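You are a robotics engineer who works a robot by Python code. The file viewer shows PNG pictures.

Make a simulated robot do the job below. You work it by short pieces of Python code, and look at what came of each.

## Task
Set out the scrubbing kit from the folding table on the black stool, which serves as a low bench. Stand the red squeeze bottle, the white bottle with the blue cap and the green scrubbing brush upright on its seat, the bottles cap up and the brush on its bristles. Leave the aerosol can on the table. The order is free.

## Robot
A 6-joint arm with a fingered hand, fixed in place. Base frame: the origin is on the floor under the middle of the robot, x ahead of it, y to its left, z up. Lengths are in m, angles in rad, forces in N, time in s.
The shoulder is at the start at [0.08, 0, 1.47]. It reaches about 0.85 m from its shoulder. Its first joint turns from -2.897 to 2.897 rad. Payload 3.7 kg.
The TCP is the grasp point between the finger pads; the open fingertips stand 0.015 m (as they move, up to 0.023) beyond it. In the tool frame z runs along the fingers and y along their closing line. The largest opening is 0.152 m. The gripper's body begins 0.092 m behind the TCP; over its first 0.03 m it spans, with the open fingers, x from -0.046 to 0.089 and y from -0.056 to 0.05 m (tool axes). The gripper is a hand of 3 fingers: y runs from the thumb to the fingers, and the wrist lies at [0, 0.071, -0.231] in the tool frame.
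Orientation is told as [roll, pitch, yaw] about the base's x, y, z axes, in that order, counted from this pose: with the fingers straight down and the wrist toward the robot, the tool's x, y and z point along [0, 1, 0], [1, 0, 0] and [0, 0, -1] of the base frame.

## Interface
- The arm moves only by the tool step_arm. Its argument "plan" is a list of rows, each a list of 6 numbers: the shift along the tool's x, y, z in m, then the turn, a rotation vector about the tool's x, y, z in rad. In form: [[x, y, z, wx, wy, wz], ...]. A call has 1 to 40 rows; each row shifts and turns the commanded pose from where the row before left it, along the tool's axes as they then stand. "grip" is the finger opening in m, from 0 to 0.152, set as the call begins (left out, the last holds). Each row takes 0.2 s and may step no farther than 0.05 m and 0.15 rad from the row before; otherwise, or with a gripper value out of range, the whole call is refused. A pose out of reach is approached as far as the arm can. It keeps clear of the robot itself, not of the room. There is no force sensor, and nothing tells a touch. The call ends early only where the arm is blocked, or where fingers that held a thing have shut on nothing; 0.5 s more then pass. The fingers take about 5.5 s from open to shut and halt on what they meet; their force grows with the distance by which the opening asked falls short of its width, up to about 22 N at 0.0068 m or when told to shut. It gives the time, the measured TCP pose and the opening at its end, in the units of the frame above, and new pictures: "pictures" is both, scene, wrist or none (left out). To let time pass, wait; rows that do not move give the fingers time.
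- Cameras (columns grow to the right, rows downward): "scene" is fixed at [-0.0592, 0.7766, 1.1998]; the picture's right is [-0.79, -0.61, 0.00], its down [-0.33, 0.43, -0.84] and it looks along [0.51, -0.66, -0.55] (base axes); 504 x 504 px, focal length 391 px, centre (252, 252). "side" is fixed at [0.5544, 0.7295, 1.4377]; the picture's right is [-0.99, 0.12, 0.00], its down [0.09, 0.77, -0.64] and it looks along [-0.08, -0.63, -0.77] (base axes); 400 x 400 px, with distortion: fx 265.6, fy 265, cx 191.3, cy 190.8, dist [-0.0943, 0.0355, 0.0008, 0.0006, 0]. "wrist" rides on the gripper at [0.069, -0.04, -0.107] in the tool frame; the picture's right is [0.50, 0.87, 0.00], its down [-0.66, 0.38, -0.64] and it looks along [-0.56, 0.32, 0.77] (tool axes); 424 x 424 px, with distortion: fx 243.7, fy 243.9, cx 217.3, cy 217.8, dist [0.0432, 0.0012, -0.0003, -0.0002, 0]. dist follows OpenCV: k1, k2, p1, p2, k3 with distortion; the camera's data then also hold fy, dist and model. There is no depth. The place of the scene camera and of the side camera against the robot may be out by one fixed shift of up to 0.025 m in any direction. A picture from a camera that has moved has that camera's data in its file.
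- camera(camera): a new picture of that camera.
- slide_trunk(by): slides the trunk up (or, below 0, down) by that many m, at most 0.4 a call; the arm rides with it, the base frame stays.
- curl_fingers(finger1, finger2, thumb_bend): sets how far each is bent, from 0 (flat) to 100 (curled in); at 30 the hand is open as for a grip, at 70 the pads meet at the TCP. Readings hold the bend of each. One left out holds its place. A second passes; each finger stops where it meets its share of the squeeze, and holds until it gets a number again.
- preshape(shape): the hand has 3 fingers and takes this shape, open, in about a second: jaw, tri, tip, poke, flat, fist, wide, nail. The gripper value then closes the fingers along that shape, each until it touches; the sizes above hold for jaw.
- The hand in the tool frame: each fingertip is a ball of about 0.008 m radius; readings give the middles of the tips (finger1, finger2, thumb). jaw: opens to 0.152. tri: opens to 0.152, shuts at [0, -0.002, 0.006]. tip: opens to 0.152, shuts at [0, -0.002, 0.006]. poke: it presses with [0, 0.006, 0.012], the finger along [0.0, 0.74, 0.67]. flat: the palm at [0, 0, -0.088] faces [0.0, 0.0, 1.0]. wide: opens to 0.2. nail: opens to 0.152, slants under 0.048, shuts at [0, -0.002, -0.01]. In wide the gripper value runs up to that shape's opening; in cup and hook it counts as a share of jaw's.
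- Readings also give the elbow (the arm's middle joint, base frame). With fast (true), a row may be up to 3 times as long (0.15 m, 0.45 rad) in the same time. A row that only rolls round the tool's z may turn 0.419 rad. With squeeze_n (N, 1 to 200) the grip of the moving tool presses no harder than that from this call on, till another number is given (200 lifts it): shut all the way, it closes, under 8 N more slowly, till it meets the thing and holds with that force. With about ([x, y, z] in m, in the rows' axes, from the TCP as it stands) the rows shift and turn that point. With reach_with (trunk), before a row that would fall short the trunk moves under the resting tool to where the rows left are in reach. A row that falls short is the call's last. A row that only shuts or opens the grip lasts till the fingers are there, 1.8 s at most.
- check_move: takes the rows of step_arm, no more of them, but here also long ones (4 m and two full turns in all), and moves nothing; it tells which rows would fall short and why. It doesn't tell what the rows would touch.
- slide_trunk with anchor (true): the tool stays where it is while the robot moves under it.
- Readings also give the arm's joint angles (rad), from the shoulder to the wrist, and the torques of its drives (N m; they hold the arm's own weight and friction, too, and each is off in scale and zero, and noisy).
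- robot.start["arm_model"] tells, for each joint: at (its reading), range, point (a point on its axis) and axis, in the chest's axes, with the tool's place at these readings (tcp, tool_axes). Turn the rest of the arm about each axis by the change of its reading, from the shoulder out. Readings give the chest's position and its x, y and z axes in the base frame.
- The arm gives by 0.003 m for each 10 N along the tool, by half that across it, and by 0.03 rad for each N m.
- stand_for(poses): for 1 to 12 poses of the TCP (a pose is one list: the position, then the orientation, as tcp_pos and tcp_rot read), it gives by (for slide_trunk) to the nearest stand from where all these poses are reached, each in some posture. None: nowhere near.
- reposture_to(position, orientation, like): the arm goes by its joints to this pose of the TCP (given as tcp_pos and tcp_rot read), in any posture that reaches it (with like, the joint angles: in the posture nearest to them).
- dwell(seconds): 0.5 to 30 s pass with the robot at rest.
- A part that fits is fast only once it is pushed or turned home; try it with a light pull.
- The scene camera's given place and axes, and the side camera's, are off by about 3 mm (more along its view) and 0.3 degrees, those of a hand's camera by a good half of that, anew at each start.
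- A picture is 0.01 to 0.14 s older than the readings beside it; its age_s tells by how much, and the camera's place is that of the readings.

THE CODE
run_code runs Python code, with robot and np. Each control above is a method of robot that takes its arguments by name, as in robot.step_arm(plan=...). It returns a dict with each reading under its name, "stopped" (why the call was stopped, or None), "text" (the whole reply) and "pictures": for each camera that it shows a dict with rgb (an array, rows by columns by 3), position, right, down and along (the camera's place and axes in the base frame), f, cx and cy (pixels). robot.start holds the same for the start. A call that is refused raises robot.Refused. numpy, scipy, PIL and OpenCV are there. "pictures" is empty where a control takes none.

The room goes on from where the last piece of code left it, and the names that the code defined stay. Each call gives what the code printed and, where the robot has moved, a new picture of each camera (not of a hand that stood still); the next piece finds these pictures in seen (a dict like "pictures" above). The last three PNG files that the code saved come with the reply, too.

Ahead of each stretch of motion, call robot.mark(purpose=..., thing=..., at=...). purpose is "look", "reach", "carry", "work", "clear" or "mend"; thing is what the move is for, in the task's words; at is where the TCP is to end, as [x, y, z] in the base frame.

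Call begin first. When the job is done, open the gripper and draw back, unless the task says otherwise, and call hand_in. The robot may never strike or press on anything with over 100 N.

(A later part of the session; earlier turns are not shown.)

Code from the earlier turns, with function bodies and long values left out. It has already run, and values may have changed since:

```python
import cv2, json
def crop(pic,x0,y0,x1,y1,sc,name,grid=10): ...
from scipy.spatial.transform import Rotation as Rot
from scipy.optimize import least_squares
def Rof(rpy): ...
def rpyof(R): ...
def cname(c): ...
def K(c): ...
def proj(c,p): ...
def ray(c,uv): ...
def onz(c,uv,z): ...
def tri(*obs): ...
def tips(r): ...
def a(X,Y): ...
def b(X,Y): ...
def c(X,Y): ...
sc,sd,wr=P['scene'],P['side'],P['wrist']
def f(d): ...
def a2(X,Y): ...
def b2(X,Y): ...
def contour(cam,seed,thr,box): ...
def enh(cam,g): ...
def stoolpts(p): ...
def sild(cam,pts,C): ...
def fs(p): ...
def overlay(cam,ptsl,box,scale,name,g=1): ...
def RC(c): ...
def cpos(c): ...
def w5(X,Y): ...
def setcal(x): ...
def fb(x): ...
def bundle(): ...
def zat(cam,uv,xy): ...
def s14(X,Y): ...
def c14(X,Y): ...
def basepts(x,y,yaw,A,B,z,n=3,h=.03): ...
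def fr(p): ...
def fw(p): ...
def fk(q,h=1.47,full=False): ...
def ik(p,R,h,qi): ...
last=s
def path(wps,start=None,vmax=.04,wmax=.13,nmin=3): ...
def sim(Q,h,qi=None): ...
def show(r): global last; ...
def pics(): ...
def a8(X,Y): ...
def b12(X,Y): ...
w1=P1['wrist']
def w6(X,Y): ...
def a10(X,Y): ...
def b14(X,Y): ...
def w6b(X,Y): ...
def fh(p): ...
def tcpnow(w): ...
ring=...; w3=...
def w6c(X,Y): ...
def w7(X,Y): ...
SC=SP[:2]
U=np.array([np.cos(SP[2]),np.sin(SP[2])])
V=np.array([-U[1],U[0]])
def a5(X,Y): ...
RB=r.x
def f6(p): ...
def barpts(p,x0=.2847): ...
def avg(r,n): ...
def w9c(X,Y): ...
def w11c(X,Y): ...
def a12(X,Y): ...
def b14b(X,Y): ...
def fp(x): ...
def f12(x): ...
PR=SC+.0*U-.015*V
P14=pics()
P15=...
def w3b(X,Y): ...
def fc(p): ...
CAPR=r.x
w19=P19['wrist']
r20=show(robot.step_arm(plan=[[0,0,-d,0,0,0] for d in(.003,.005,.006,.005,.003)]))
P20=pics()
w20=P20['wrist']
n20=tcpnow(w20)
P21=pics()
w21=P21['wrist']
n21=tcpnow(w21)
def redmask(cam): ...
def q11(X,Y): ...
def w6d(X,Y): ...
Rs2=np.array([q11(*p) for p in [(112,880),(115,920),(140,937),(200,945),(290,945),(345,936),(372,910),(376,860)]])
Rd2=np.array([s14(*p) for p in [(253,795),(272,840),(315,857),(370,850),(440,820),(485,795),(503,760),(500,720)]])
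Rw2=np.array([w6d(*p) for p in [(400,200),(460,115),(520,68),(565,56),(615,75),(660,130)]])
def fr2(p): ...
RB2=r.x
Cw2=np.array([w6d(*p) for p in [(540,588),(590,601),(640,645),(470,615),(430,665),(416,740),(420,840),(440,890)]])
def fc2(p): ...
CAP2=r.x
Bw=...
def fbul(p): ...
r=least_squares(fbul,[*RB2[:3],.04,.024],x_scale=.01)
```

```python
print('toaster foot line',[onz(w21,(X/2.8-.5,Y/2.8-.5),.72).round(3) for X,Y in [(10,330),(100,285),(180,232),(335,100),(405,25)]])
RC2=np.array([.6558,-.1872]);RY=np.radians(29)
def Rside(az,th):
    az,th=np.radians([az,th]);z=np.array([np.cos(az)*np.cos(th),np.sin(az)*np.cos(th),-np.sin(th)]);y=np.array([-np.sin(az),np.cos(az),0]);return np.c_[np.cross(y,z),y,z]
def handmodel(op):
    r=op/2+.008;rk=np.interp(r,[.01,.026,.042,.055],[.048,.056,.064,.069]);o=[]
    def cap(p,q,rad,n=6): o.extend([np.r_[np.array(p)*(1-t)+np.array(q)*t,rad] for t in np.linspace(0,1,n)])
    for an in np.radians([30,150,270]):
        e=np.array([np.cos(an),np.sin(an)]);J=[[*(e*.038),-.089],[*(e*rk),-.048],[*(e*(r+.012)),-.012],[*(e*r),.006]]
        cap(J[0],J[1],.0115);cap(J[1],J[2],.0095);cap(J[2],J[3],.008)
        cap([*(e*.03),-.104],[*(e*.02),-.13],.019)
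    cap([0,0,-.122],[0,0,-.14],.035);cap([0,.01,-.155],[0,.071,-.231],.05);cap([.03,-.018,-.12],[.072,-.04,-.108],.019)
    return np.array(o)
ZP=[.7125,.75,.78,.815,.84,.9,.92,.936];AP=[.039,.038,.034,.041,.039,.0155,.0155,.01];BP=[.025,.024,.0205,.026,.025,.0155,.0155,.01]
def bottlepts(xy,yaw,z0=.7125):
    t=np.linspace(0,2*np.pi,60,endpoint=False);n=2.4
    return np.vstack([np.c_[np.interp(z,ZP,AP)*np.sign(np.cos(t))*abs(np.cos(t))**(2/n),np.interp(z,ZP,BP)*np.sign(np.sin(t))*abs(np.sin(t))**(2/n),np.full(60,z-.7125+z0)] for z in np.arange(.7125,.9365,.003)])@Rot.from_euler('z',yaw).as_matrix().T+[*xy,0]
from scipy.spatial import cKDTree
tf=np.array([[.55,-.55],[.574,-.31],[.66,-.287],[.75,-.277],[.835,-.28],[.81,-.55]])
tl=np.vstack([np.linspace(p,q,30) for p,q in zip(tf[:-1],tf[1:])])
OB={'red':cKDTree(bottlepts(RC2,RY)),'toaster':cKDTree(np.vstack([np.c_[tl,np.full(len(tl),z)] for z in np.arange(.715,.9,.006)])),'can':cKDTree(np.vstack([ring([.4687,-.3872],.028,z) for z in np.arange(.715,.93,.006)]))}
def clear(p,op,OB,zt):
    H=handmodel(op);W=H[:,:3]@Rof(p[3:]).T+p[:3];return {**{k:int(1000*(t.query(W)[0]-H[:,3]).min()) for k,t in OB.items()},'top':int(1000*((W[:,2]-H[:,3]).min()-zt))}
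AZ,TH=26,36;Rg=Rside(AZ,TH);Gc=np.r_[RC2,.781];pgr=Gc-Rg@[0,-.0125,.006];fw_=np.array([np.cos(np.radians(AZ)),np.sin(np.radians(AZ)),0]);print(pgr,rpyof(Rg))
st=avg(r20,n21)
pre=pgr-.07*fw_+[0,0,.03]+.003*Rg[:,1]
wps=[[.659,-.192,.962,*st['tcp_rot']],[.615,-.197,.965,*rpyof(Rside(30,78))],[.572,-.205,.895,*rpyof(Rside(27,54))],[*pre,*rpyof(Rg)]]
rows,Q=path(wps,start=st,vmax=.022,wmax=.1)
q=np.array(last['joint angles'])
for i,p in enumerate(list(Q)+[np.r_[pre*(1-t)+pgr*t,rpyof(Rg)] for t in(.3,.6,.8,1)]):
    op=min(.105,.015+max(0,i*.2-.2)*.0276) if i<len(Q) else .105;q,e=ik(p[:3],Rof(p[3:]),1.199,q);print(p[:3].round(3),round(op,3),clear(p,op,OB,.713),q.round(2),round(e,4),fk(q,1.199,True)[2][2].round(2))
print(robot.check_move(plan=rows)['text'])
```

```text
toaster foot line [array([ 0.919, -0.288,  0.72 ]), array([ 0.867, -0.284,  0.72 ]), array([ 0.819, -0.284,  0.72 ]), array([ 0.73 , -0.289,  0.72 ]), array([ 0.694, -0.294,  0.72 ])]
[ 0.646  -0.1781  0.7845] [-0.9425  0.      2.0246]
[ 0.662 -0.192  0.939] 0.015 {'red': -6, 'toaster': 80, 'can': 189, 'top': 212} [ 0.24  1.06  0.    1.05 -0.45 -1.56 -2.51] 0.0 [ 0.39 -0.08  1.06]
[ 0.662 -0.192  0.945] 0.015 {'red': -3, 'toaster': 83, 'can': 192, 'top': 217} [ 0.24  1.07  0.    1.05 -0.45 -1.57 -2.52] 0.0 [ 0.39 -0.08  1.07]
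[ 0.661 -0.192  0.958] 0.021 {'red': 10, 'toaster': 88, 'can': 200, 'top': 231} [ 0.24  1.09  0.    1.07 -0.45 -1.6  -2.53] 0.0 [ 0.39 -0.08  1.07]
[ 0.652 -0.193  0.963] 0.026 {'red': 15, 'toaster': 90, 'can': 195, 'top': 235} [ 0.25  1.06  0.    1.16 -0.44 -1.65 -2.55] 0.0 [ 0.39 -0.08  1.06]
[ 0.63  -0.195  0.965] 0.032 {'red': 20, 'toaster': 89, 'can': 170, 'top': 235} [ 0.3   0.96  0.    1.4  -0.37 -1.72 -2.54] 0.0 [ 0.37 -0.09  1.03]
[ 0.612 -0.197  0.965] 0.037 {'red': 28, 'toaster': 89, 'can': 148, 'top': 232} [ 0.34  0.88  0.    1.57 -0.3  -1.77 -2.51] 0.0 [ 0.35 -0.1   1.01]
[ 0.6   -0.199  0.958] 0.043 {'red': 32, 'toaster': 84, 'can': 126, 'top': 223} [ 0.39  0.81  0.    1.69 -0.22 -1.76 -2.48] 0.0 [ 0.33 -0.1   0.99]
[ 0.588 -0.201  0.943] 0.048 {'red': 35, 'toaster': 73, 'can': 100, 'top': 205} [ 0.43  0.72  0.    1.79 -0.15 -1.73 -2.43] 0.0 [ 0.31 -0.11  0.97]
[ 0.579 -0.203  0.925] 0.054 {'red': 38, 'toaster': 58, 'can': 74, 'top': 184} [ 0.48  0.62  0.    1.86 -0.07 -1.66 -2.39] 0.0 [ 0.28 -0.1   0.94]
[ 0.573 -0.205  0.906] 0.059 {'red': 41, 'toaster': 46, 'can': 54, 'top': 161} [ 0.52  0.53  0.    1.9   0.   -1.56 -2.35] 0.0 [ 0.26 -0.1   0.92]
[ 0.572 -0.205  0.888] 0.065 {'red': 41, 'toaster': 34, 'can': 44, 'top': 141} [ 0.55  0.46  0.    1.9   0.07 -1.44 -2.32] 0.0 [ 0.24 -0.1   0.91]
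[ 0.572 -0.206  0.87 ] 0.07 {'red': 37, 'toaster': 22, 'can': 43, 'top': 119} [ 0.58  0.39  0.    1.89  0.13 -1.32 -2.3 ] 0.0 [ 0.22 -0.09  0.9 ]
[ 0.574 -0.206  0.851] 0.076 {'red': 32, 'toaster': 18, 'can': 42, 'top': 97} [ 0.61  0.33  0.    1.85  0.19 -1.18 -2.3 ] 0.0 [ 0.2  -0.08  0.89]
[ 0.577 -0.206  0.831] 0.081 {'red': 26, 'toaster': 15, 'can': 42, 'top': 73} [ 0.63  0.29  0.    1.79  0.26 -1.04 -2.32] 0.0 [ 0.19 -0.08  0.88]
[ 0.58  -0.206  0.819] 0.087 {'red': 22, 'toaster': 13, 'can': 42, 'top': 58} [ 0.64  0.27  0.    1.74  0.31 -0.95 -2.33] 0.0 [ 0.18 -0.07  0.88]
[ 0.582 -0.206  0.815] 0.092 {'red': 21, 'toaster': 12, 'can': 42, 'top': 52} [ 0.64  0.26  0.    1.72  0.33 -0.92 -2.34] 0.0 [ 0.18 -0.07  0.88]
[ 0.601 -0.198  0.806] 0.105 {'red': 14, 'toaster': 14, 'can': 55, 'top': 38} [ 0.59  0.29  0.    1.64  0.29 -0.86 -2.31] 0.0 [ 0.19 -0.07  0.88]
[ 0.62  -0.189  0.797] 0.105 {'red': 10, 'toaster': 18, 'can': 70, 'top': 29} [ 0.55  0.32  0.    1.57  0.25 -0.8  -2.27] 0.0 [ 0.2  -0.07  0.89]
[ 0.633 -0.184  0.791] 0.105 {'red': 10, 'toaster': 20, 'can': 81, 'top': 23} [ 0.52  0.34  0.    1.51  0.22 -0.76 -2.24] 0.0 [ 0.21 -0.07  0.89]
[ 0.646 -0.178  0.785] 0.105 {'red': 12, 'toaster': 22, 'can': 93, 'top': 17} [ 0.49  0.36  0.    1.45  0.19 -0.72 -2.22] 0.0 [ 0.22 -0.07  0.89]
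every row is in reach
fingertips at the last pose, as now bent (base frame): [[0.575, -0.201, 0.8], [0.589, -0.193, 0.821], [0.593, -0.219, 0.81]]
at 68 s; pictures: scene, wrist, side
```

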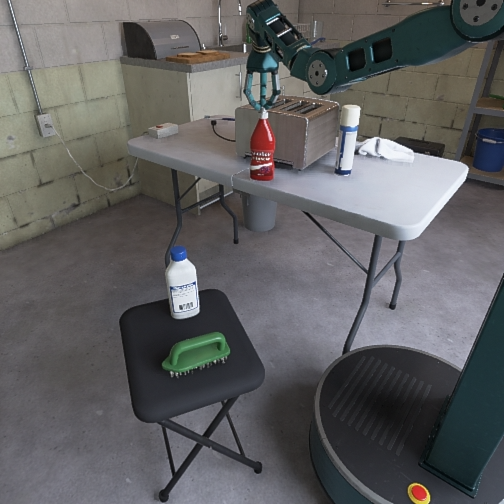

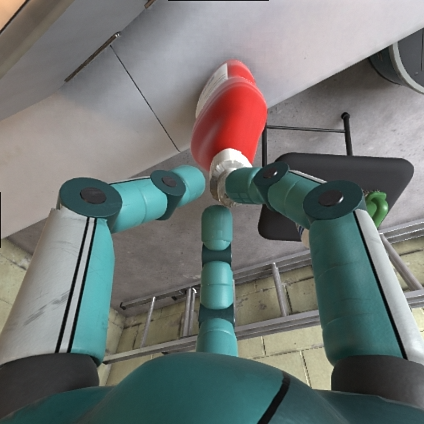

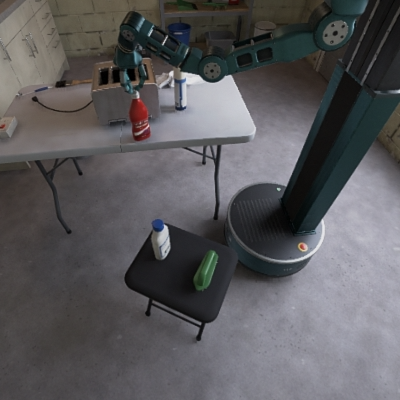

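```python
pre=pgr-.07*fw_+[0,0,.03]+.009*Rg[:,1]
wps=[[.660,-.192,.963,*st['tcp_rot']],[.615,-.194,.966,*rpyof(Rside(30,78))],[.570,-.199,.895,*rpyof(Rside(27,54))],[*pre,*rpyof(Rg)]]
rows,Q=path(wps,start=st,vmax=.022,wmax=.1)
robot.mark(purpose='mend',thing='red squeeze bottle',at=pgr.tolist())
r22=show(robot.step_arm(plan=rows,grip=.105,squeeze_n=9))
P22=pics();w22=P22['wrist'];n22=tcpnow(w22);print(n22)
BPt=bottlepts(RC2,RY).reshape(-1,60,3)
overlay(w22,BPt[[0,12,23,34,42],::2].reshape(-1,3),(40,40,400,400),3,'c.png')
```

```text
{'stopped': None, 't': 71.3, 'tcp_pos': [0.5796, -0.1996, 0.8139], 'tcp_rot': [-0.941, -0.001, 2.022], 'grip_width': 0.1016, 'bend': [43.0, 43.0, 43.0], 'fingertips': [[0.0517, 0.0298, 0.0062], [-0.0528, 0.0301, 0.0058], [0.0003, -0.0599, 0.0069]], 'joint angles': [0.627, 0.251, 0.0, 1.735, 0.305, -0.923, -2.321], 'joint torques': [-0.42, 9.92, 0.44, 4.62, 0.38, 1.11, 0.1], 'chest position': [0.0007, -0.0007, 1.1992]}
{'tcp_pos': array([ 0.5769, -0.2   ,  0.8119]), 'tcp_rot': array([-0.9378, -0.0018,  2.0185])}
at 71 s; pictures: scene, wrist, side, c.png
```

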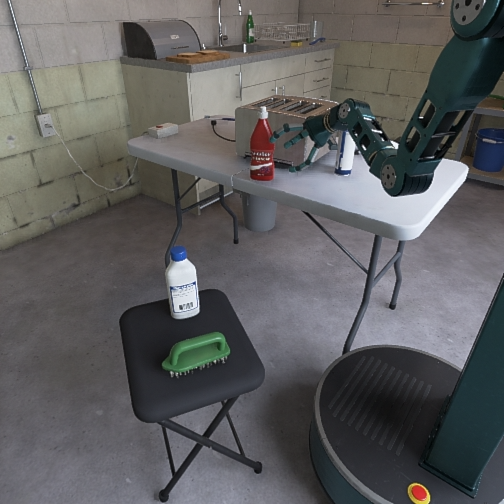

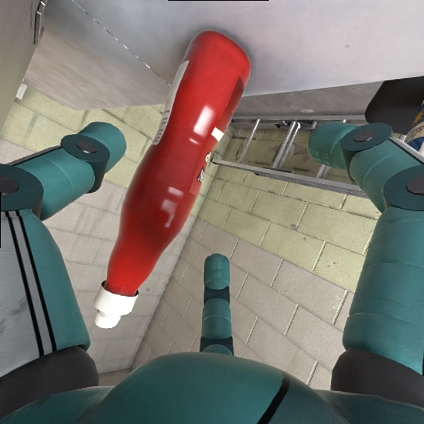

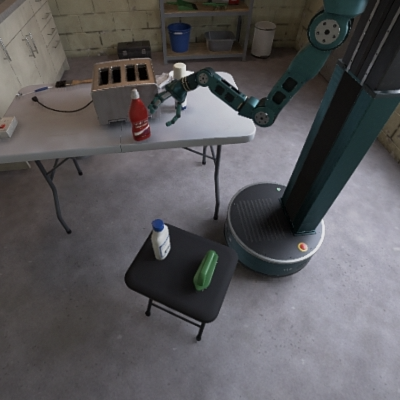

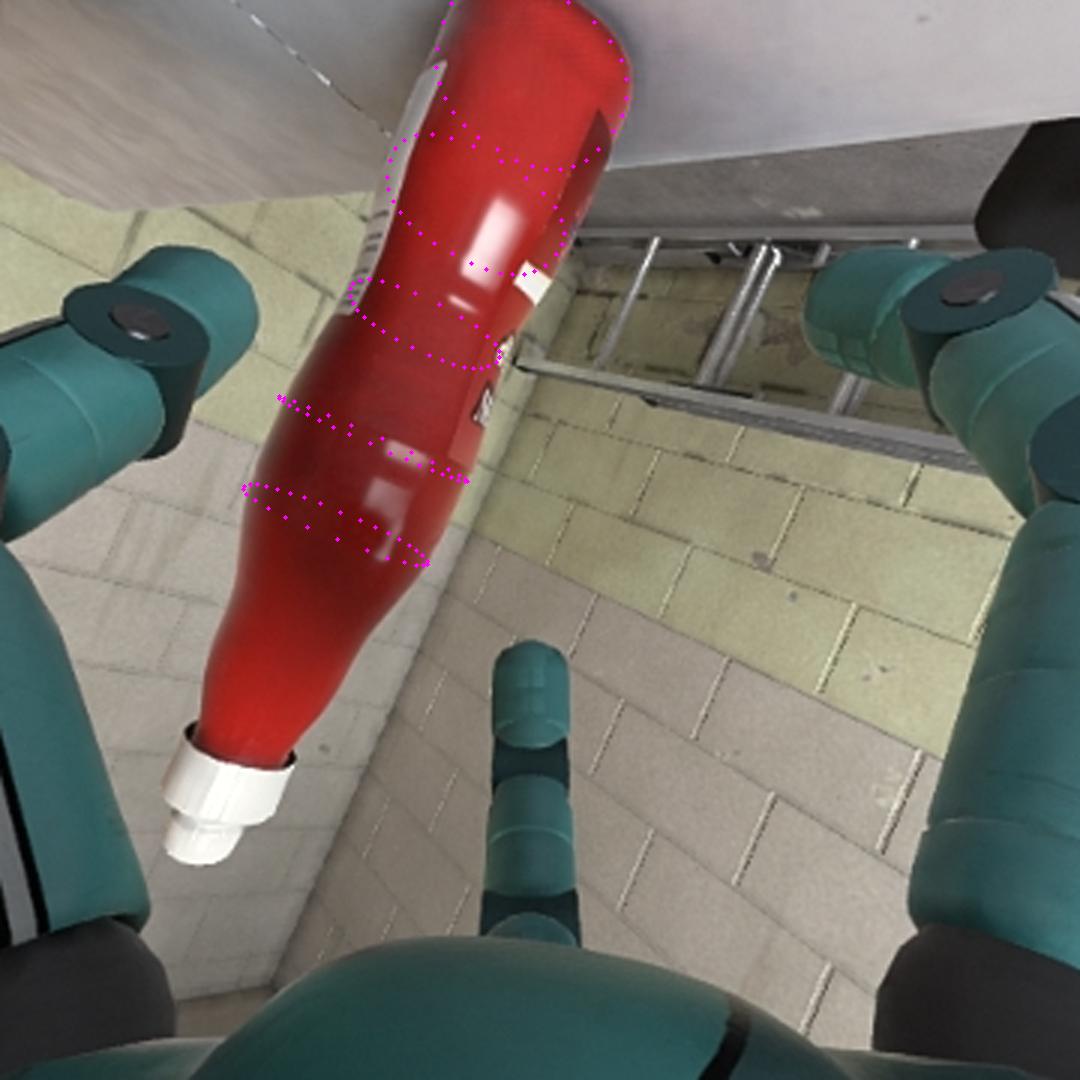

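```python
robot.mark(purpose='reach',thing='red squeeze bottle',at=pgr.tolist())
rows,Q=path([[*(pgr-.025*fw_+[0,0,.01]+.002*Rg[:,1]),*rpyof(Rg)],[*pgr,*rpyof(Rg)]],start=avg(r22,n22),vmax=.02)
r23=show(robot.step_arm(plan=rows))
w23=robot.camera(camera='wrist')['pictures']['wrist'];n23=tcpnow(w23);s23=avg(r23,n23);print(n23,Rof(s23['tcp_rot']).T@(Gc-s23['tcp_pos']))
m=redmask(w23);t=np.linspace(-.04,.04,161);uv=proj(w23,np.r_[RC2,.815]+t[:,None]*Rg[:,1]);ij=((uv+.5)*4).astype(int);k=t[m[ij[:,1],ij[:,0]]];print(k.min(),k.max())
if abs(k.min()+k.max())<.008 and r23['stopped'] is None:
    r24=show(robot.curl_fingers(finger1=59,finger2=59,thumb_bend=61))
P24=pics();w24=P24['wrist'];n24=tcpnow(w24)
overlay(P24['scene'],tips(last),(225,90,335,195),9,'a.png')
crop(np.hstack([w['rgb'][20:400,40:340] for w in(w23,w24)]),0,0,600,380,2.3,'c.png',0)
```

```text
{'stopped': None, 't': 72.8, 'tcp_pos': [0.6474, -0.1767, 0.7853], 'tcp_rot': [-0.94, -0.005, 2.029], 'grip_width': 0.1016, 'bend': [43.0, 43.0, 43.0], 'fingertips': [[0.0517, 0.0298, 0.0062], [-0.0528, 0.0301, 0.0058], [0.0003, -0.0599, 0.0069]], 'joint angles': [0.489, 0.368, 0.0, 1.443, 0.194, -0.726, -2.218], 'joint torques': [-0.07, 12.06, 0.32, 5.46, 0.23, 1.17, 0.11], 'chest position': [-0.0008, -0.0007, 1.1984]}
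{'tcp_pos': array([ 0.645 , -0.1775,  0.7823]), 'tcp_rot': array([-0.9383, -0.0022,  2.0299])} [-0.0003 -0.0133  0.005 ]
-0.0225 0.030000000000000006
{'stopped': None, 't': 74.1, 'tcp_pos': [0.6475, -0.1767, 0.7863], 'tcp_rot': [-0.941, -0.003, 2.028], 'grip_width': 0.0537, 'bend': [53.0, 52.0, 56.0], 'fingertips': [[0.0344, 0.0191, 0.0072], [-0.0364, 0.0209, 0.0068], [-0.0009, -0.0396, 0.007]], 'joint angles': [0.489, 0.368, 0.0, 1.445, 0.192, -0.724, -2.218], 'joint torques': [-0.55, 11.54, 0.26, 4.58, 0.42, 0.68, -0.01], 'chest position': [-0.001, -0.0009, 1.1984]}
at 74 s; pictures: scene, wrist, side, a.png, c.png
```

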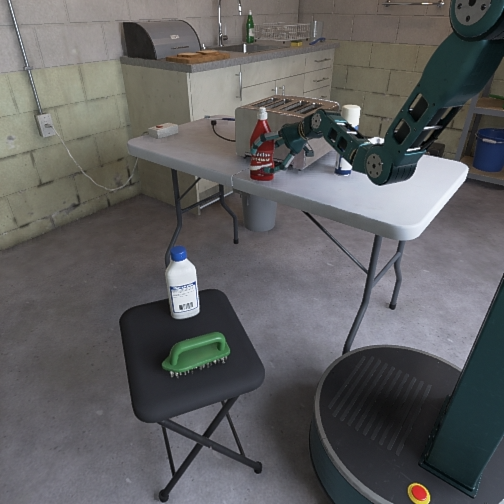

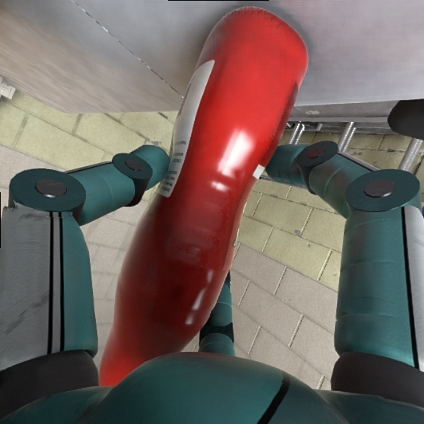

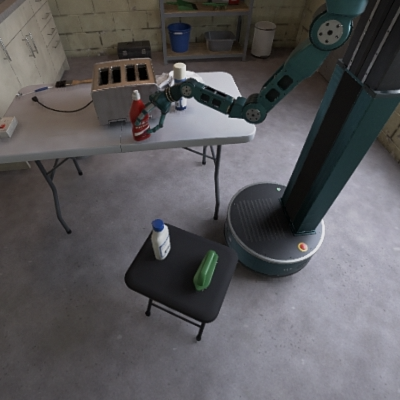

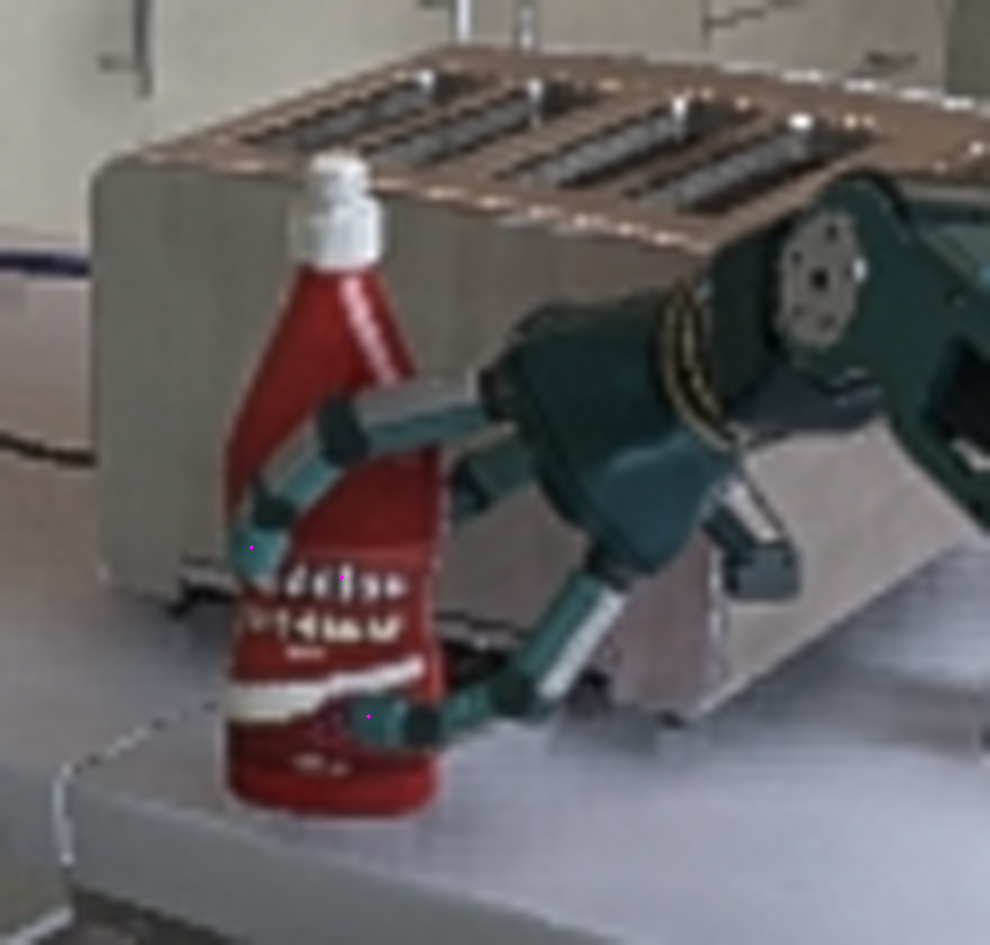

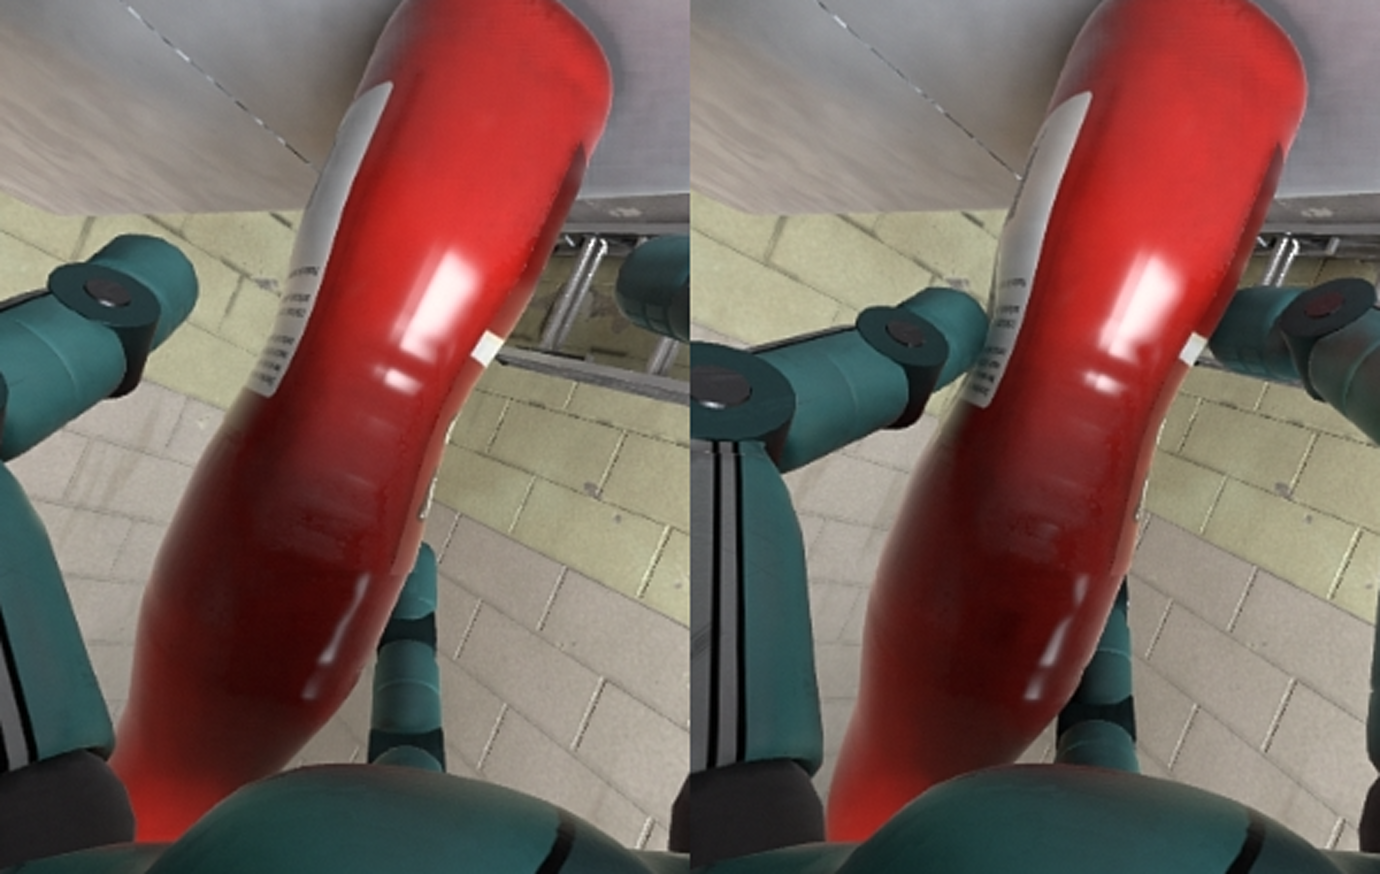

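```python
r25=show(robot.dwell(seconds=.5))
w25=robot.camera(camera='wrist')['pictures']['wrist']
crop(np.hstack([w['rgb'][20:400,40:340] for w in(w24,w25)]),0,0,600,380,2.3,'c.png',0)
```

```text
{'stopped': None, 't': 74.8, 'tcp_pos': [0.6474, -0.1772, 0.7862], 'tcp_rot': [-0.941, -0.003, 2.028], 'grip_width': 0.048, 'bend': [55.0, 53.0, 58.0], 'fingertips': [[0.0322, 0.018, 0.007], [-0.0351, 0.0202, 0.0069], [-0.0003, -0.0358, 0.0077]], 'joint angles': [0.49, 0.368, 0.0, 1.442, 0.195, -0.723, -2.222], 'joint torques': [-0.88, 10.62, 0.21, 4.06, 0.26, 0.47, -0.01], 'chest position': [-0.0012, -0.0009, 1.1984]}
at 75 s; pictures: scene, wrist, side, c.png
```

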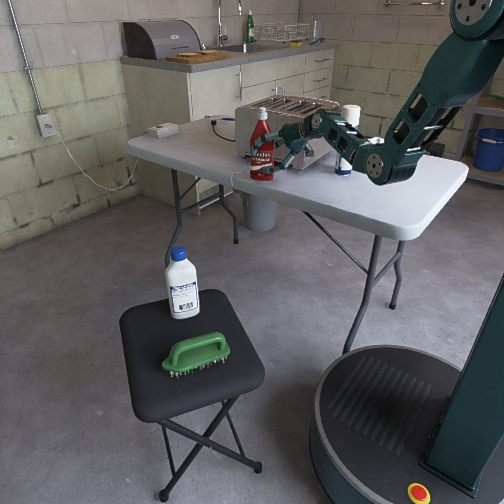

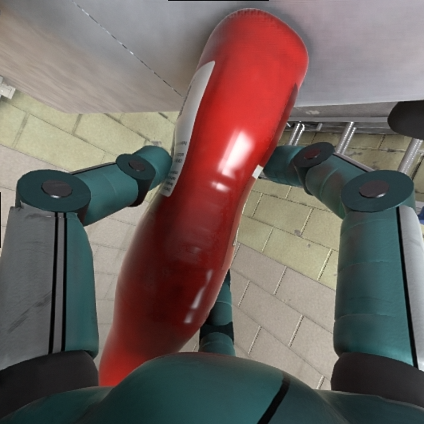

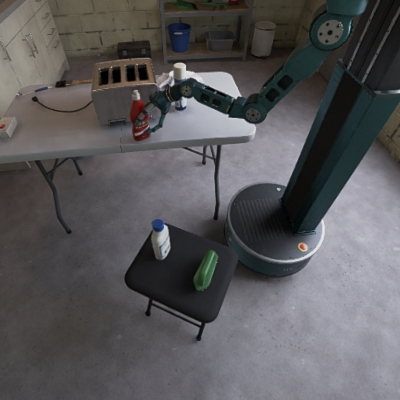

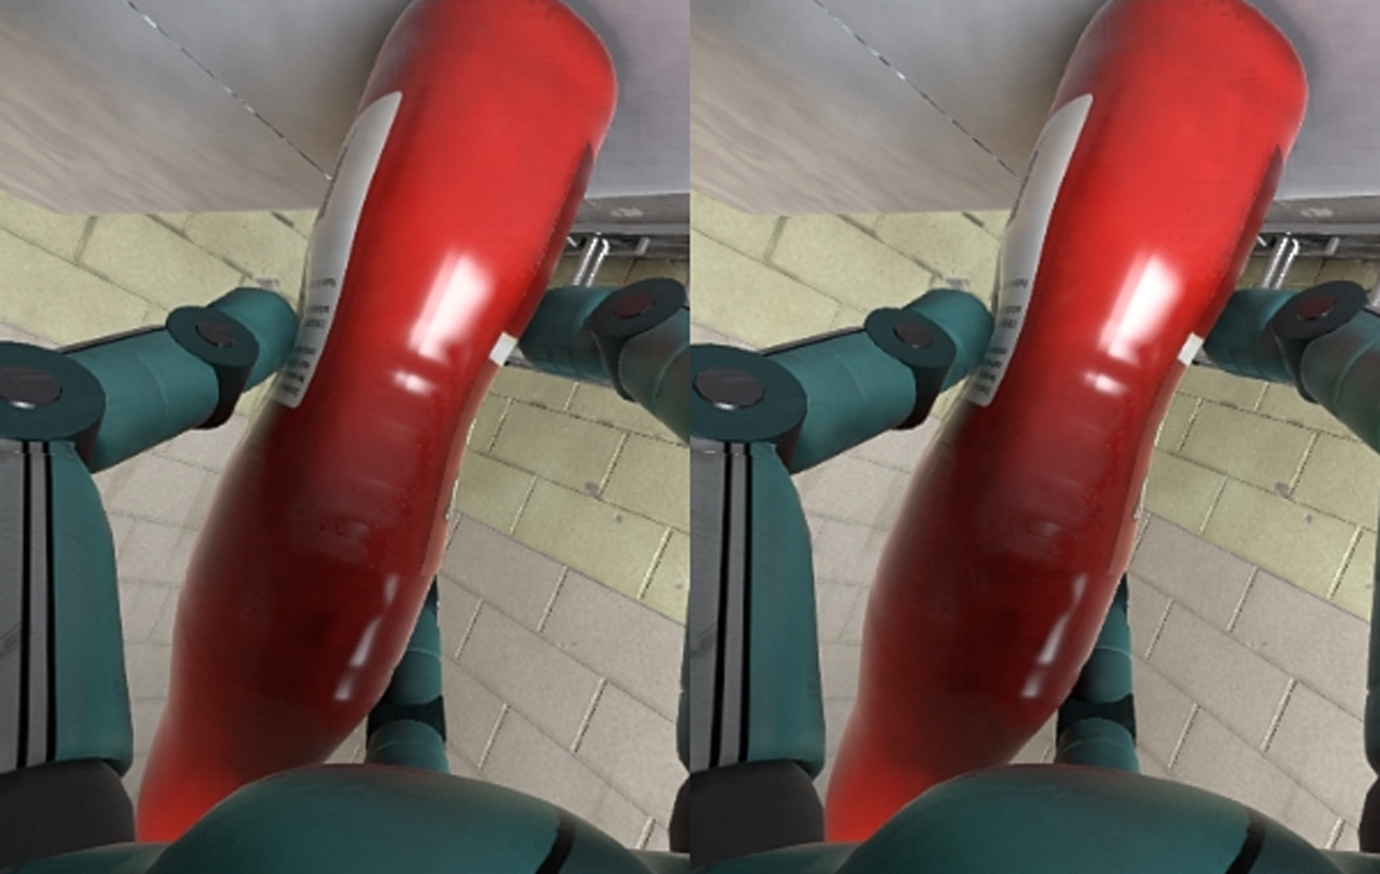

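```python
robot.mark(purpose='carry',thing='red squeeze bottle',at=[*PR,.528])
Rt=Rof(last['tcp_rot'])
r26=show(robot.step_arm(plan=[[*(Rt.T@np.array([0,-.2*d,d])),0,0,0] for d in(.001,.003,.005,.006,.005,.003)]))
P26=pics();w26=P26['wrist'];n26=tcpnow(w26);print(n26)
overlay(P26['scene'],tips(last),(225,90,335,195),9,'a.png')
crop(np.hstack([w['rgb'][0:400,40:340] for w in(w25,w26)]),0,0,600,400,2.3,'c.png',0)
```

```text
{'stopped': None, 't': 76.4, 'tcp_pos': [0.6482, -0.1822, 0.8053], 'tcp_rot': [-0.936, -0.003, 2.029], 'grip_width': 0.0478, 'bend': [54.0, 53.0, 58.0], 'fingertips': [[0.0323, 0.0187, 0.0077], [-0.0351, 0.0202, 0.0069], [-0.0001, -0.0345, 0.008]], 'joint angles': [0.499, 0.387, 0.0, 1.497, 0.19, -0.801, -2.211], 'joint torques': [0.09, 15.27, 0.29, 7.37, 0.9, 2.0, 0.34], 'chest position': [0.0023, -0.0004, 1.1985]}
{'tcp_pos': array([ 0.6462, -0.1823,  0.8045]), 'tcp_rot': array([-0.9367, -0.0069,  2.0283])}
at 77 s; pictures: scene, wrist, side, a.png, c.png
```

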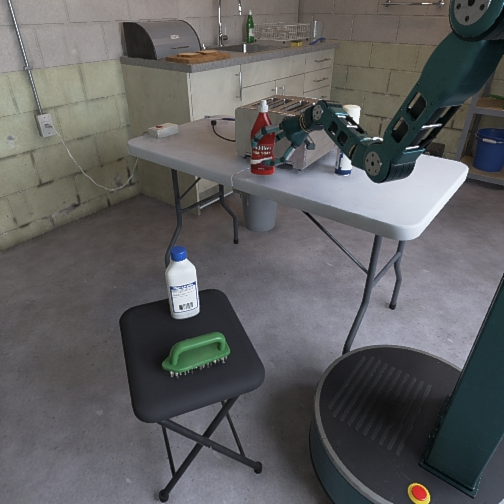

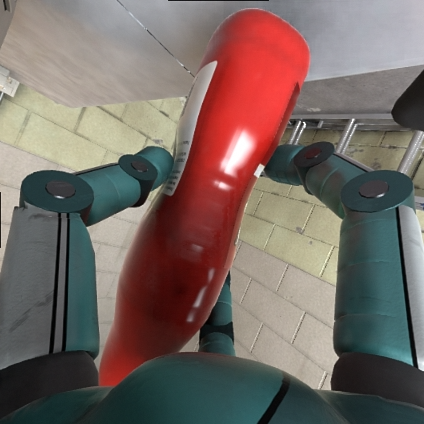

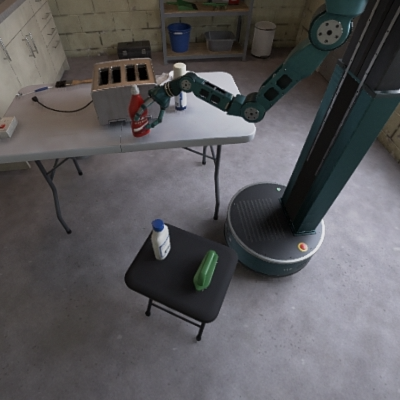

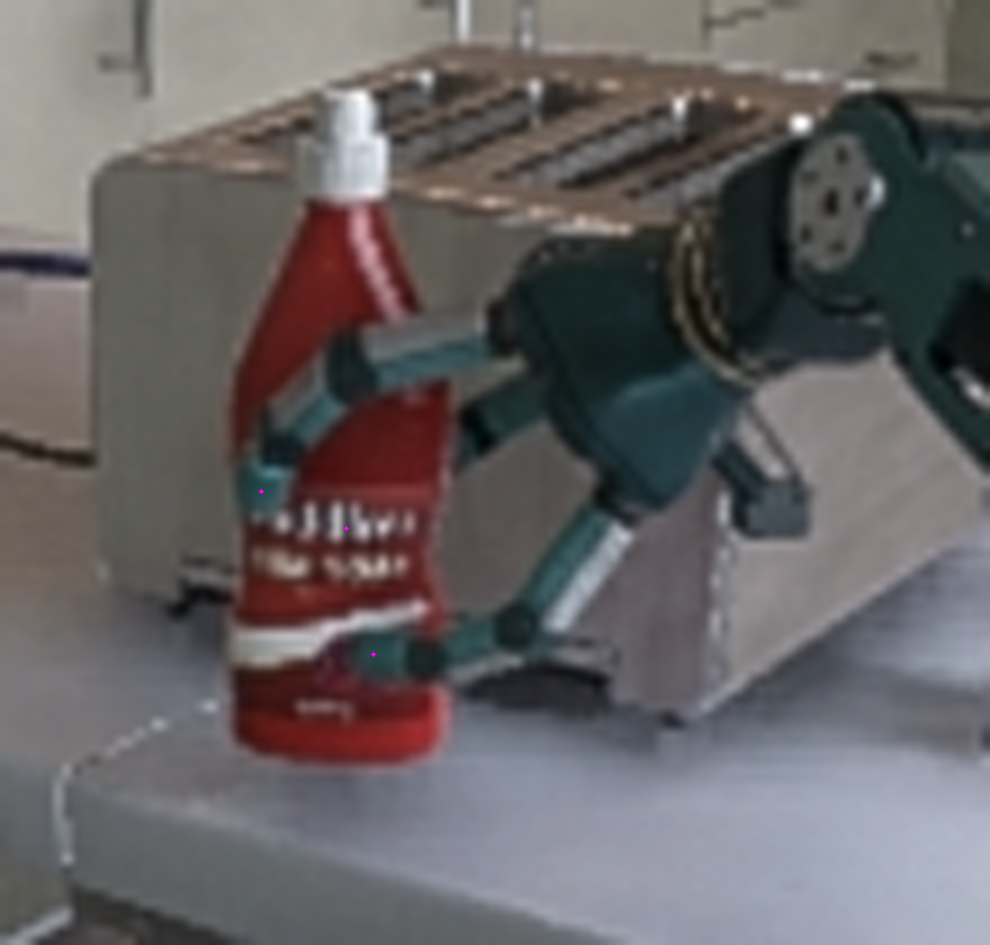

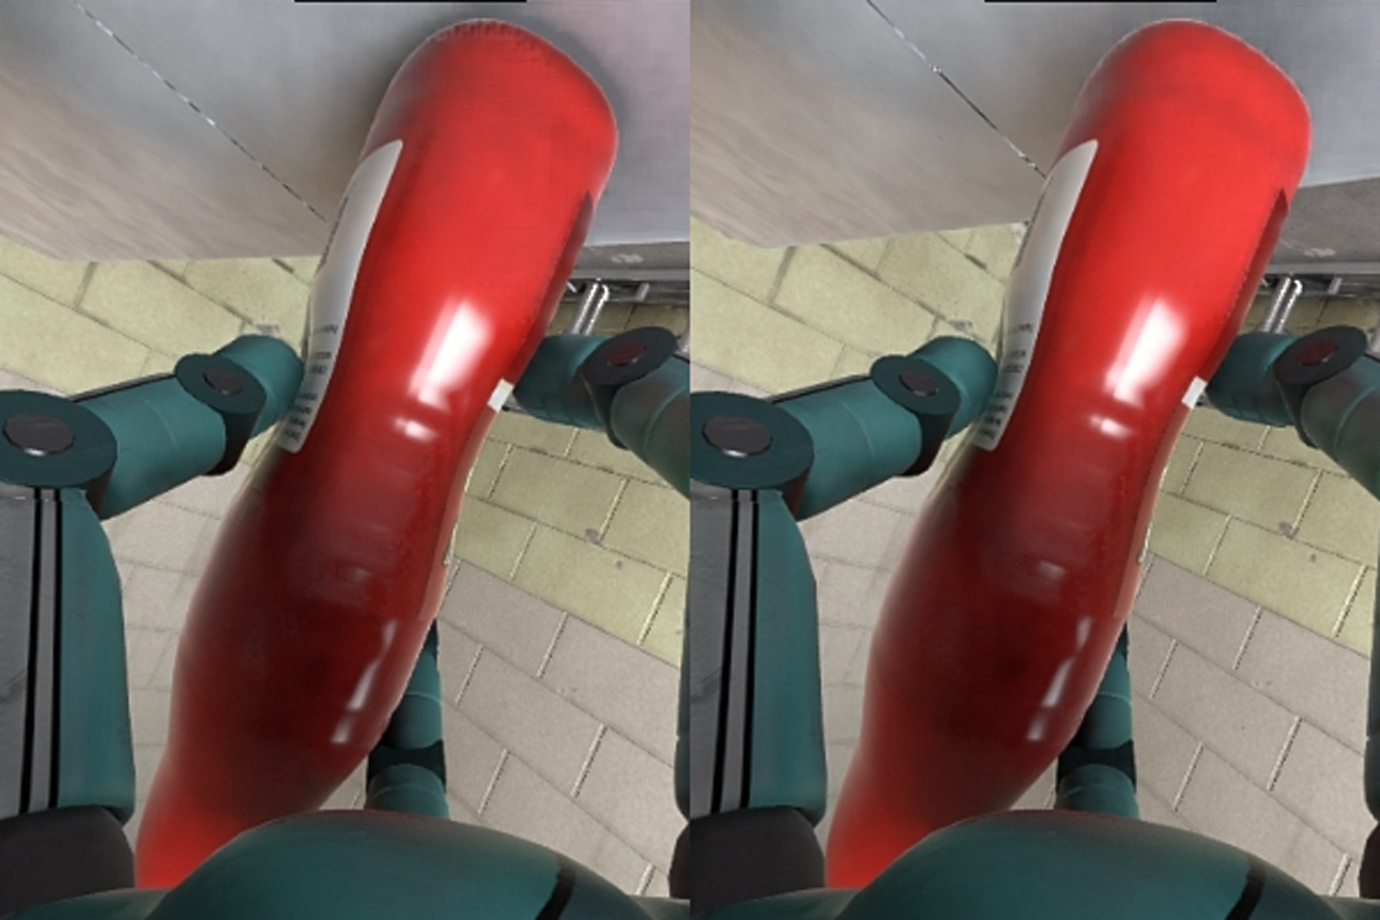

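```python
w14=P14['wrist']
print('brush',onz(w14,(261,43),.515),onz(w14,(198,172),.52),onz(w14,(251,23),.483),onz(w14,(291,50),.483))
print('brush handle',tri((P15['scene'],(196,340)),(P15['side'],(207,265))))
def greenmask(cam):
    im=cv2.resize(cam['rgb'],None,fx=4,fy=4,interpolation=cv2.INTER_CUBIC).astype(int);return ((im[...,1]>im[...,2]*1.3+5)&(im[...,1]>im[...,0]*1.15))
BRc=np.array([.4446,.3418]);BY=np.radians(58)
def brushpts(xy,yaw):
    g=[[x,y,-.04] for x in np.arange(-.072,.09,.004) for y in np.linspace(-1,1,9)*np.interp(x,[-.072,.055,.09],[.025,.032,.004])]
    g+=[[x,.014*np.cos(t),.009*np.sin(t)] for x in np.arange(-.06,.062,.004) for t in np.linspace(0,6.28,16)]
    return np.array(g)@Rot.from_euler('z',yaw).as_matrix().T+[*xy,.527]
WHc=np.array([.6082,.2326])
def whitepts(xy,yaw):
    t=np.linspace(0,2*np.pi,60,endpoint=False);n=2.8;Z=[0,.145,.185,.212]
    return np.vstack([np.c_[np.interp(z,Z,[.041,.042,.02,.02])*np.sign(np.cos(t))*abs(np.cos(t))**(2/n),np.interp(z,Z,[.029,.029,.02,.02])*np.sign(np.sin(t))*abs(np.sin(t))**(2/n),np.full(60,z+.454)] for z in np.arange(0,.213,.004)])@Rot.from_euler('z',yaw).as_matrix().T+[*xy,0]
OB2={'white':cKDTree(whitepts(WHc,1.03)),'brush':cKDTree(brushpts(BRc,BY))}
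print('u,v',(WHc-SC)@U,(WHc-SC)@V,(BRc-SC)@U,(BRc-SC)@V)
for az in (50,56):
  for u in (-.012,-.006,0):
    for v in (-.015,-.03,-.045):
        c_=SC+u*U+v*V;Rp=Rside(az,TH);pp=np.r_[c_,.454+.0685]-Rp@[0,-.011,.006];f_=np.array([np.cos(np.radians(az)),np.sin(np.radians(az)),0])
        cl=[clear(np.r_[pp-k*f_+[0,0,k*.7],rpyof(Rp)],.095,OB2,.454) for k in(0,.02,.04,.07)]
        bp=bottlepts(c_,np.radians(az+3),.454)
        print(az,u,v,{k:min(c[k] for c in cl) for k in cl[0]},{k:int(1000*t.query(bp)[0].min()) for k,t in OB2.items()})
overlay(P15['scene'],np.vstack([brushpts(BRc,BY)[::7],whitepts(WHc,1.03)[::23]]),(130,230,260,390),6,'a.png')
overlay(w14,np.vstack([brushpts(BRc,BY)[::3],whitepts(WHc,1.03)[::5]]),(0,0,330,230),3,'b.png')
```

```text
brush [0.4206 0.2836 0.515 ] [0.4749 0.3963 0.52  ] [0.4316 0.2715 0.483 ] [0.3946 0.2896 0.483 ]
brush handle (array([0.4472, 0.3485, 0.5339]), [0.0017, 0.0017])
u,v 0.09904568007264679 -0.023201752233098914 -0.09740543653096022 -0.013375319248745096
50 -0.012 -0.015 {'white': 19, 'brush': -1, 'top': 21} {'white': 55, 'brush': 32}
50 -0.012 -0.03 {'white': 21, 'brush': 0, 'top': 21} {'white': 55, 'brush': 33}
50 -0.012 -0.045 {'white': 27, 'brush': 0, 'top': 21} {'white': 55, 'brush': 34}
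50 -0.006 -0.015 {'white': 13, 'brush': 3, 'top': 21} {'white': 49, 'brush': 38}
50 -0.006 -0.03 {'white': 16, 'brush': 4, 'top': 21} {'white': 49, 'brush': 39}
50 -0.006 -0.045 {'white': 21, 'brush': 6, 'top': 21} {'white': 49, 'brush': 40}
50 0 -0.015 {'white': 7, 'brush': 9, 'top': 21} {'white': 44, 'brush': 44}
50 0 -0.03 {'white': 10, 'brush': 10, 'top': 21} {'white': 43, 'brush': 45}
50 0 -0.045 {'white': 16, 'brush': 12, 'top': 21} {'white': 43, 'brush': 46}
56 -0.012 -0.015 {'white': 17, 'brush': 3, 'top': 21} {'white': 56, 'brush': 32}
56 -0.012 -0.03 {'white': 18, 'brush': 4, 'top': 21} {'white': 56, 'brush': 33}
56 -0.012 -0.045 {'white': 22, 'brush': 6, 'top': 21} {'white': 56, 'brush': 34}
56 -0.006 -0.015 {'white': 11, 'brush': 9, 'top': 21} {'white': 50, 'brush': 37}
56 -0.006 -0.03 {'white': 12, 'brush': 10, 'top': 21} {'white': 50, 'brush': 39}
56 -0.006 -0.045 {'white': 17, 'brush': 11, 'top': 21} {'white': 50, 'brush': 40}
56 0 -0.015 {'white': 5, 'brush': 15, 'top': 21} {'white': 44, 'brush': 43}
56 0 -0.03 {'white': 6, 'brush': 16, 'top': 21} {'white': 44, 'brush': 45}
56 0 -0.045 {'white': 12, 'brush': 17, 'top': 21} {'white': 44, 'brush': 46}
at 77 s; pictures: a.png, b.png
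```

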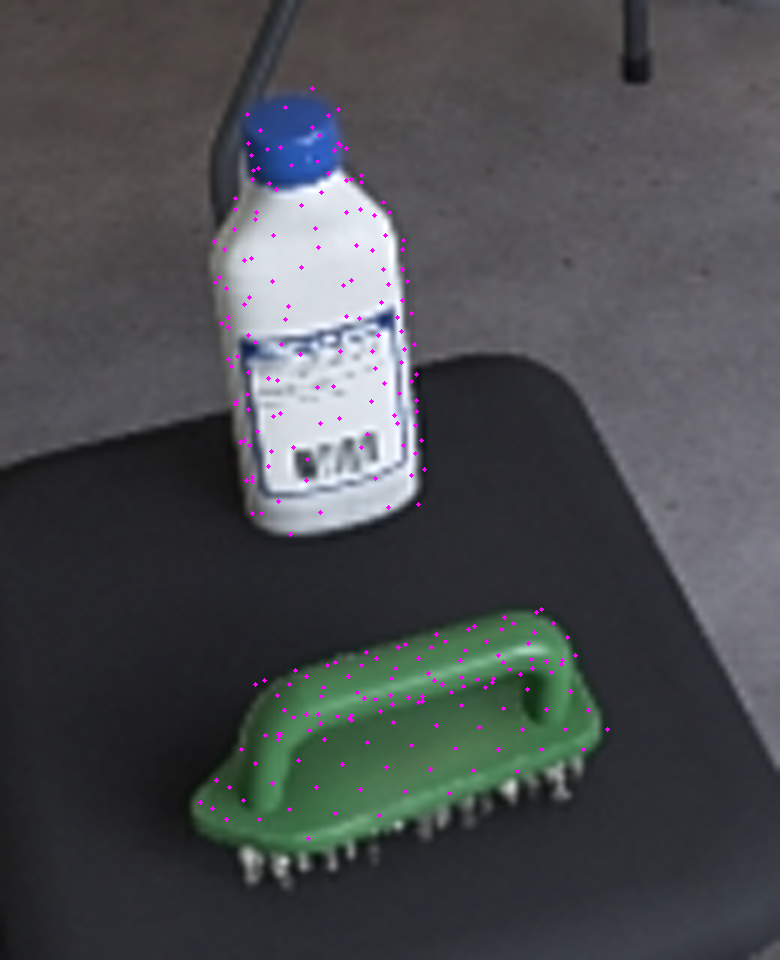

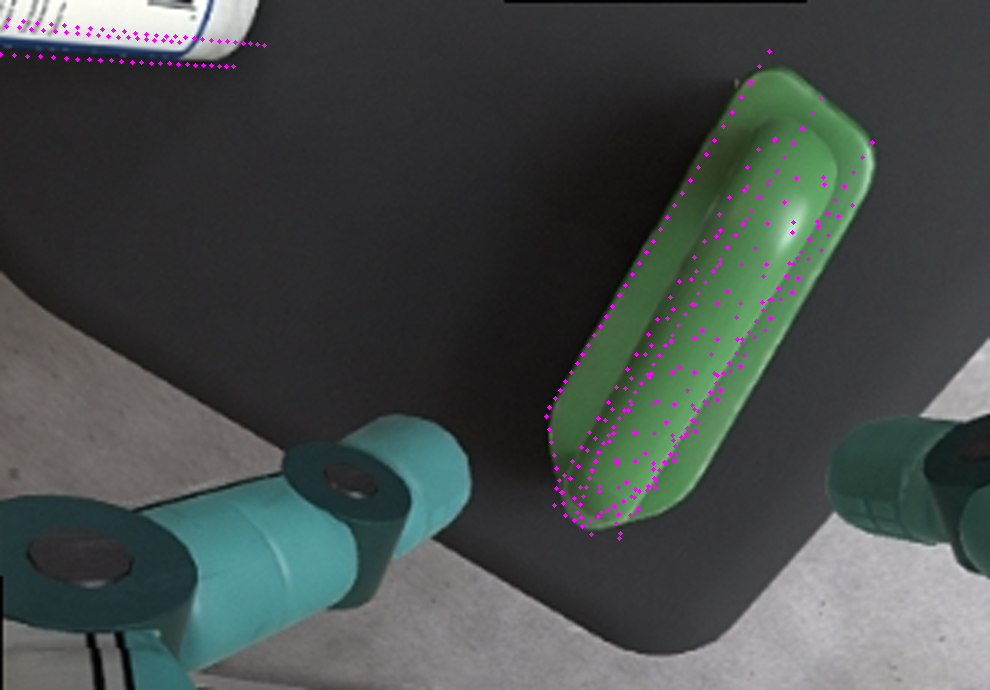

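```python
PR=SC-.002*U-.05*V;Rp=Rside(56,TH);pp=np.r_[PR,.454+.0685]-Rp@[0,-.011,.006];print(PR,pp)
st=avg(r26,n26)
rows,Q=path([[.632,-.10,.82,*rpyof(Rside(31,TH))],[pp[0],pp[1],.775,*rpyof(Rp)]],start=st,vmax=.028)
q=sim(Q[::3],1.1985);sim([np.r_[pp,rpyof(Rp)]],.975,q)
print([clear(p,.055,{k:OB[k] for k in('toaster','can')},.713) for p in Q[:6]])
print([clear(np.r_[pp+[0,0,dz],rpyof(Rp)],.06,OB2,.454) for dz in(.25,.2,.15,.1,.05,0)])
ck=robot.check_move(plan=rows)['text'];print(len(rows),ck)
if ck.startswith('every row'):
    robot.mark(purpose='carry',thing='red squeeze bottle',at=pp.tolist())
    r27=show(robot.step_arm(plan=rows))
    P27=pics();w27=P27['wrist'];n27=tcpnow(w27);print(n27)
    m0,m1=redmask(w26),redmask(w27);iou=(m0&m1).sum()/(m0|m1).sum();print('iou',iou)
    d=np.abs(P27['scene']['rgb'][262:430,115:270].astype(float)-P26['scene']['rgb'][262:430,115:270]).mean(2);print('changed px',(d>35).sum())
    s27=avg(r27,n27)
    if iou>.93 and (d>35).sum()<80 and np.linalg.norm(s27['tcp_pos'][:2]-pp[:2])<.006:
        r28=show(robot.slide_trunk(by=pp[2]+.022-s27['tcp_pos'][2]))
    P28=pics();w28=P28['wrist'];n28=tcpnow(w28);print(n28)
    crop(enh(P28['scene'],1.3),140,230,290,390,6,'a.png')
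    crop(enh(P28['side'],1.6),140,195,240,305,9,'b.png')
    crop(np.hstack([w['rgb'][0:400,40:340] for w in(w26,w28)]),0,0,600,400,2.3,'c.png',0)
```

```text
[0.5077 0.2614] [0.4959 0.2636 0.526 ]
[ 0.647 -0.182  0.805] 116 [ 0.5   0.38  0.    1.5   0.19 -0.8  -2.21] 0.0 [ 0.22 -0.08  0.9 ]
[ 0.638 -0.129  0.817] 119 [ 0.41  0.31  0.    1.65  0.14 -0.87 -2.15] 0.0 [ 0.21 -0.06  0.88]
[ 0.617 -0.042  0.82 ] 125 [ 0.26  0.21  0.    1.82  0.06 -0.92 -2.07] 0.0 [ 0.18 -0.03  0.87]
[0.591 0.045 0.817] 130 [ 0.07  0.12  0.    1.93 -0.04 -0.94 -1.97] 0.0 [ 0.15 -0.01  0.86]
[0.559 0.13  0.809] 136 [-0.15  0.05  0.    1.98 -0.16 -0.94 -1.84] 0.0 [0.13 0.01 0.86]
[0.522 0.214 0.791] 142 [-0.39  0.01  0.    1.96 -0.32 -0.91 -1.68] 0.0 [0.12 0.01 0.86]
[0.496 0.264 0.775] 146 [-0.53 -0.    0.    1.91 -0.42 -0.88 -1.56] 0.0 [0.11 0.02 0.86]
[0.496 0.264 0.526] 146 [-0.53 -0.01  0.    1.83 -0.46 -0.79 -1.51] 0.0 [0.11 0.02 0.63]
[{'toaster': 23, 'can': 90, 'top': 55}, {'toaster': 28, 'can': 94, 'top': 57}, {'toaster': 43, 'can': 107, 'top': 61}, {'toaster': 68, 'can': 130, 'top': 67}, {'toaster': 95, 'can': 153, 'top': 70}, {'toaster': 121, 'can': 176, 'top': 70}]
[{'white': 113, 'brush': 210, 'top': 283}, {'white': 73, 'brush': 162, 'top': 233}, {'white': 47, 'brush': 115, 'top': 183}, {'white': 39, 'brush': 72, 'top': 133}, {'white': 31, 'brush': 41, 'top': 83}, {'white': 31, 'brush': 26, 'top': 33}]
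18 every row is in reach
fingertips at the last pose, as now bent (base frame): [[0.474, 0.263, 0.747], [0.494, 0.296, 0.802], [0.529, 0.249, 0.773]]
{'stopped': None, 't': 80.7, 'tcp_pos': [0.4961, 0.2648, 0.7765], 'tcp_rot': [-0.948, 0.004, 2.547], 'grip_width': 0.0477, 'bend': [54.0, 53.0, 58.0], 'fingertips': [[0.0323, 0.0187, 0.0077], [-0.0334, 0.0197, 0.0062], [-0.0001, -0.0345, 0.008]], 'joint angles': [-0.532, -0.002, 0.0, 1.913, -0.422, -0.873, -1.559], 'joint torques': [0.45, 9.55, 0.46, 7.27, 0.01, 2.19, 0.37], 'chest position': [0.0009, 0.0004, 1.1987]}
{'tcp_pos': array([0.4952, 0.2641, 0.7754]), 'tcp_rot': array([-0.9447,  0.0037,  2.5458])}
iou 0.9193130437341233
changed px 0
{'tcp_pos': array([0.4952, 0.2641, 0.7754]), 'tcp_rot': array([-0.9447,  0.0037,  2.5458])}
at 81 s; pictures: scene, wrist, side, a.png, b.png, c.png
```

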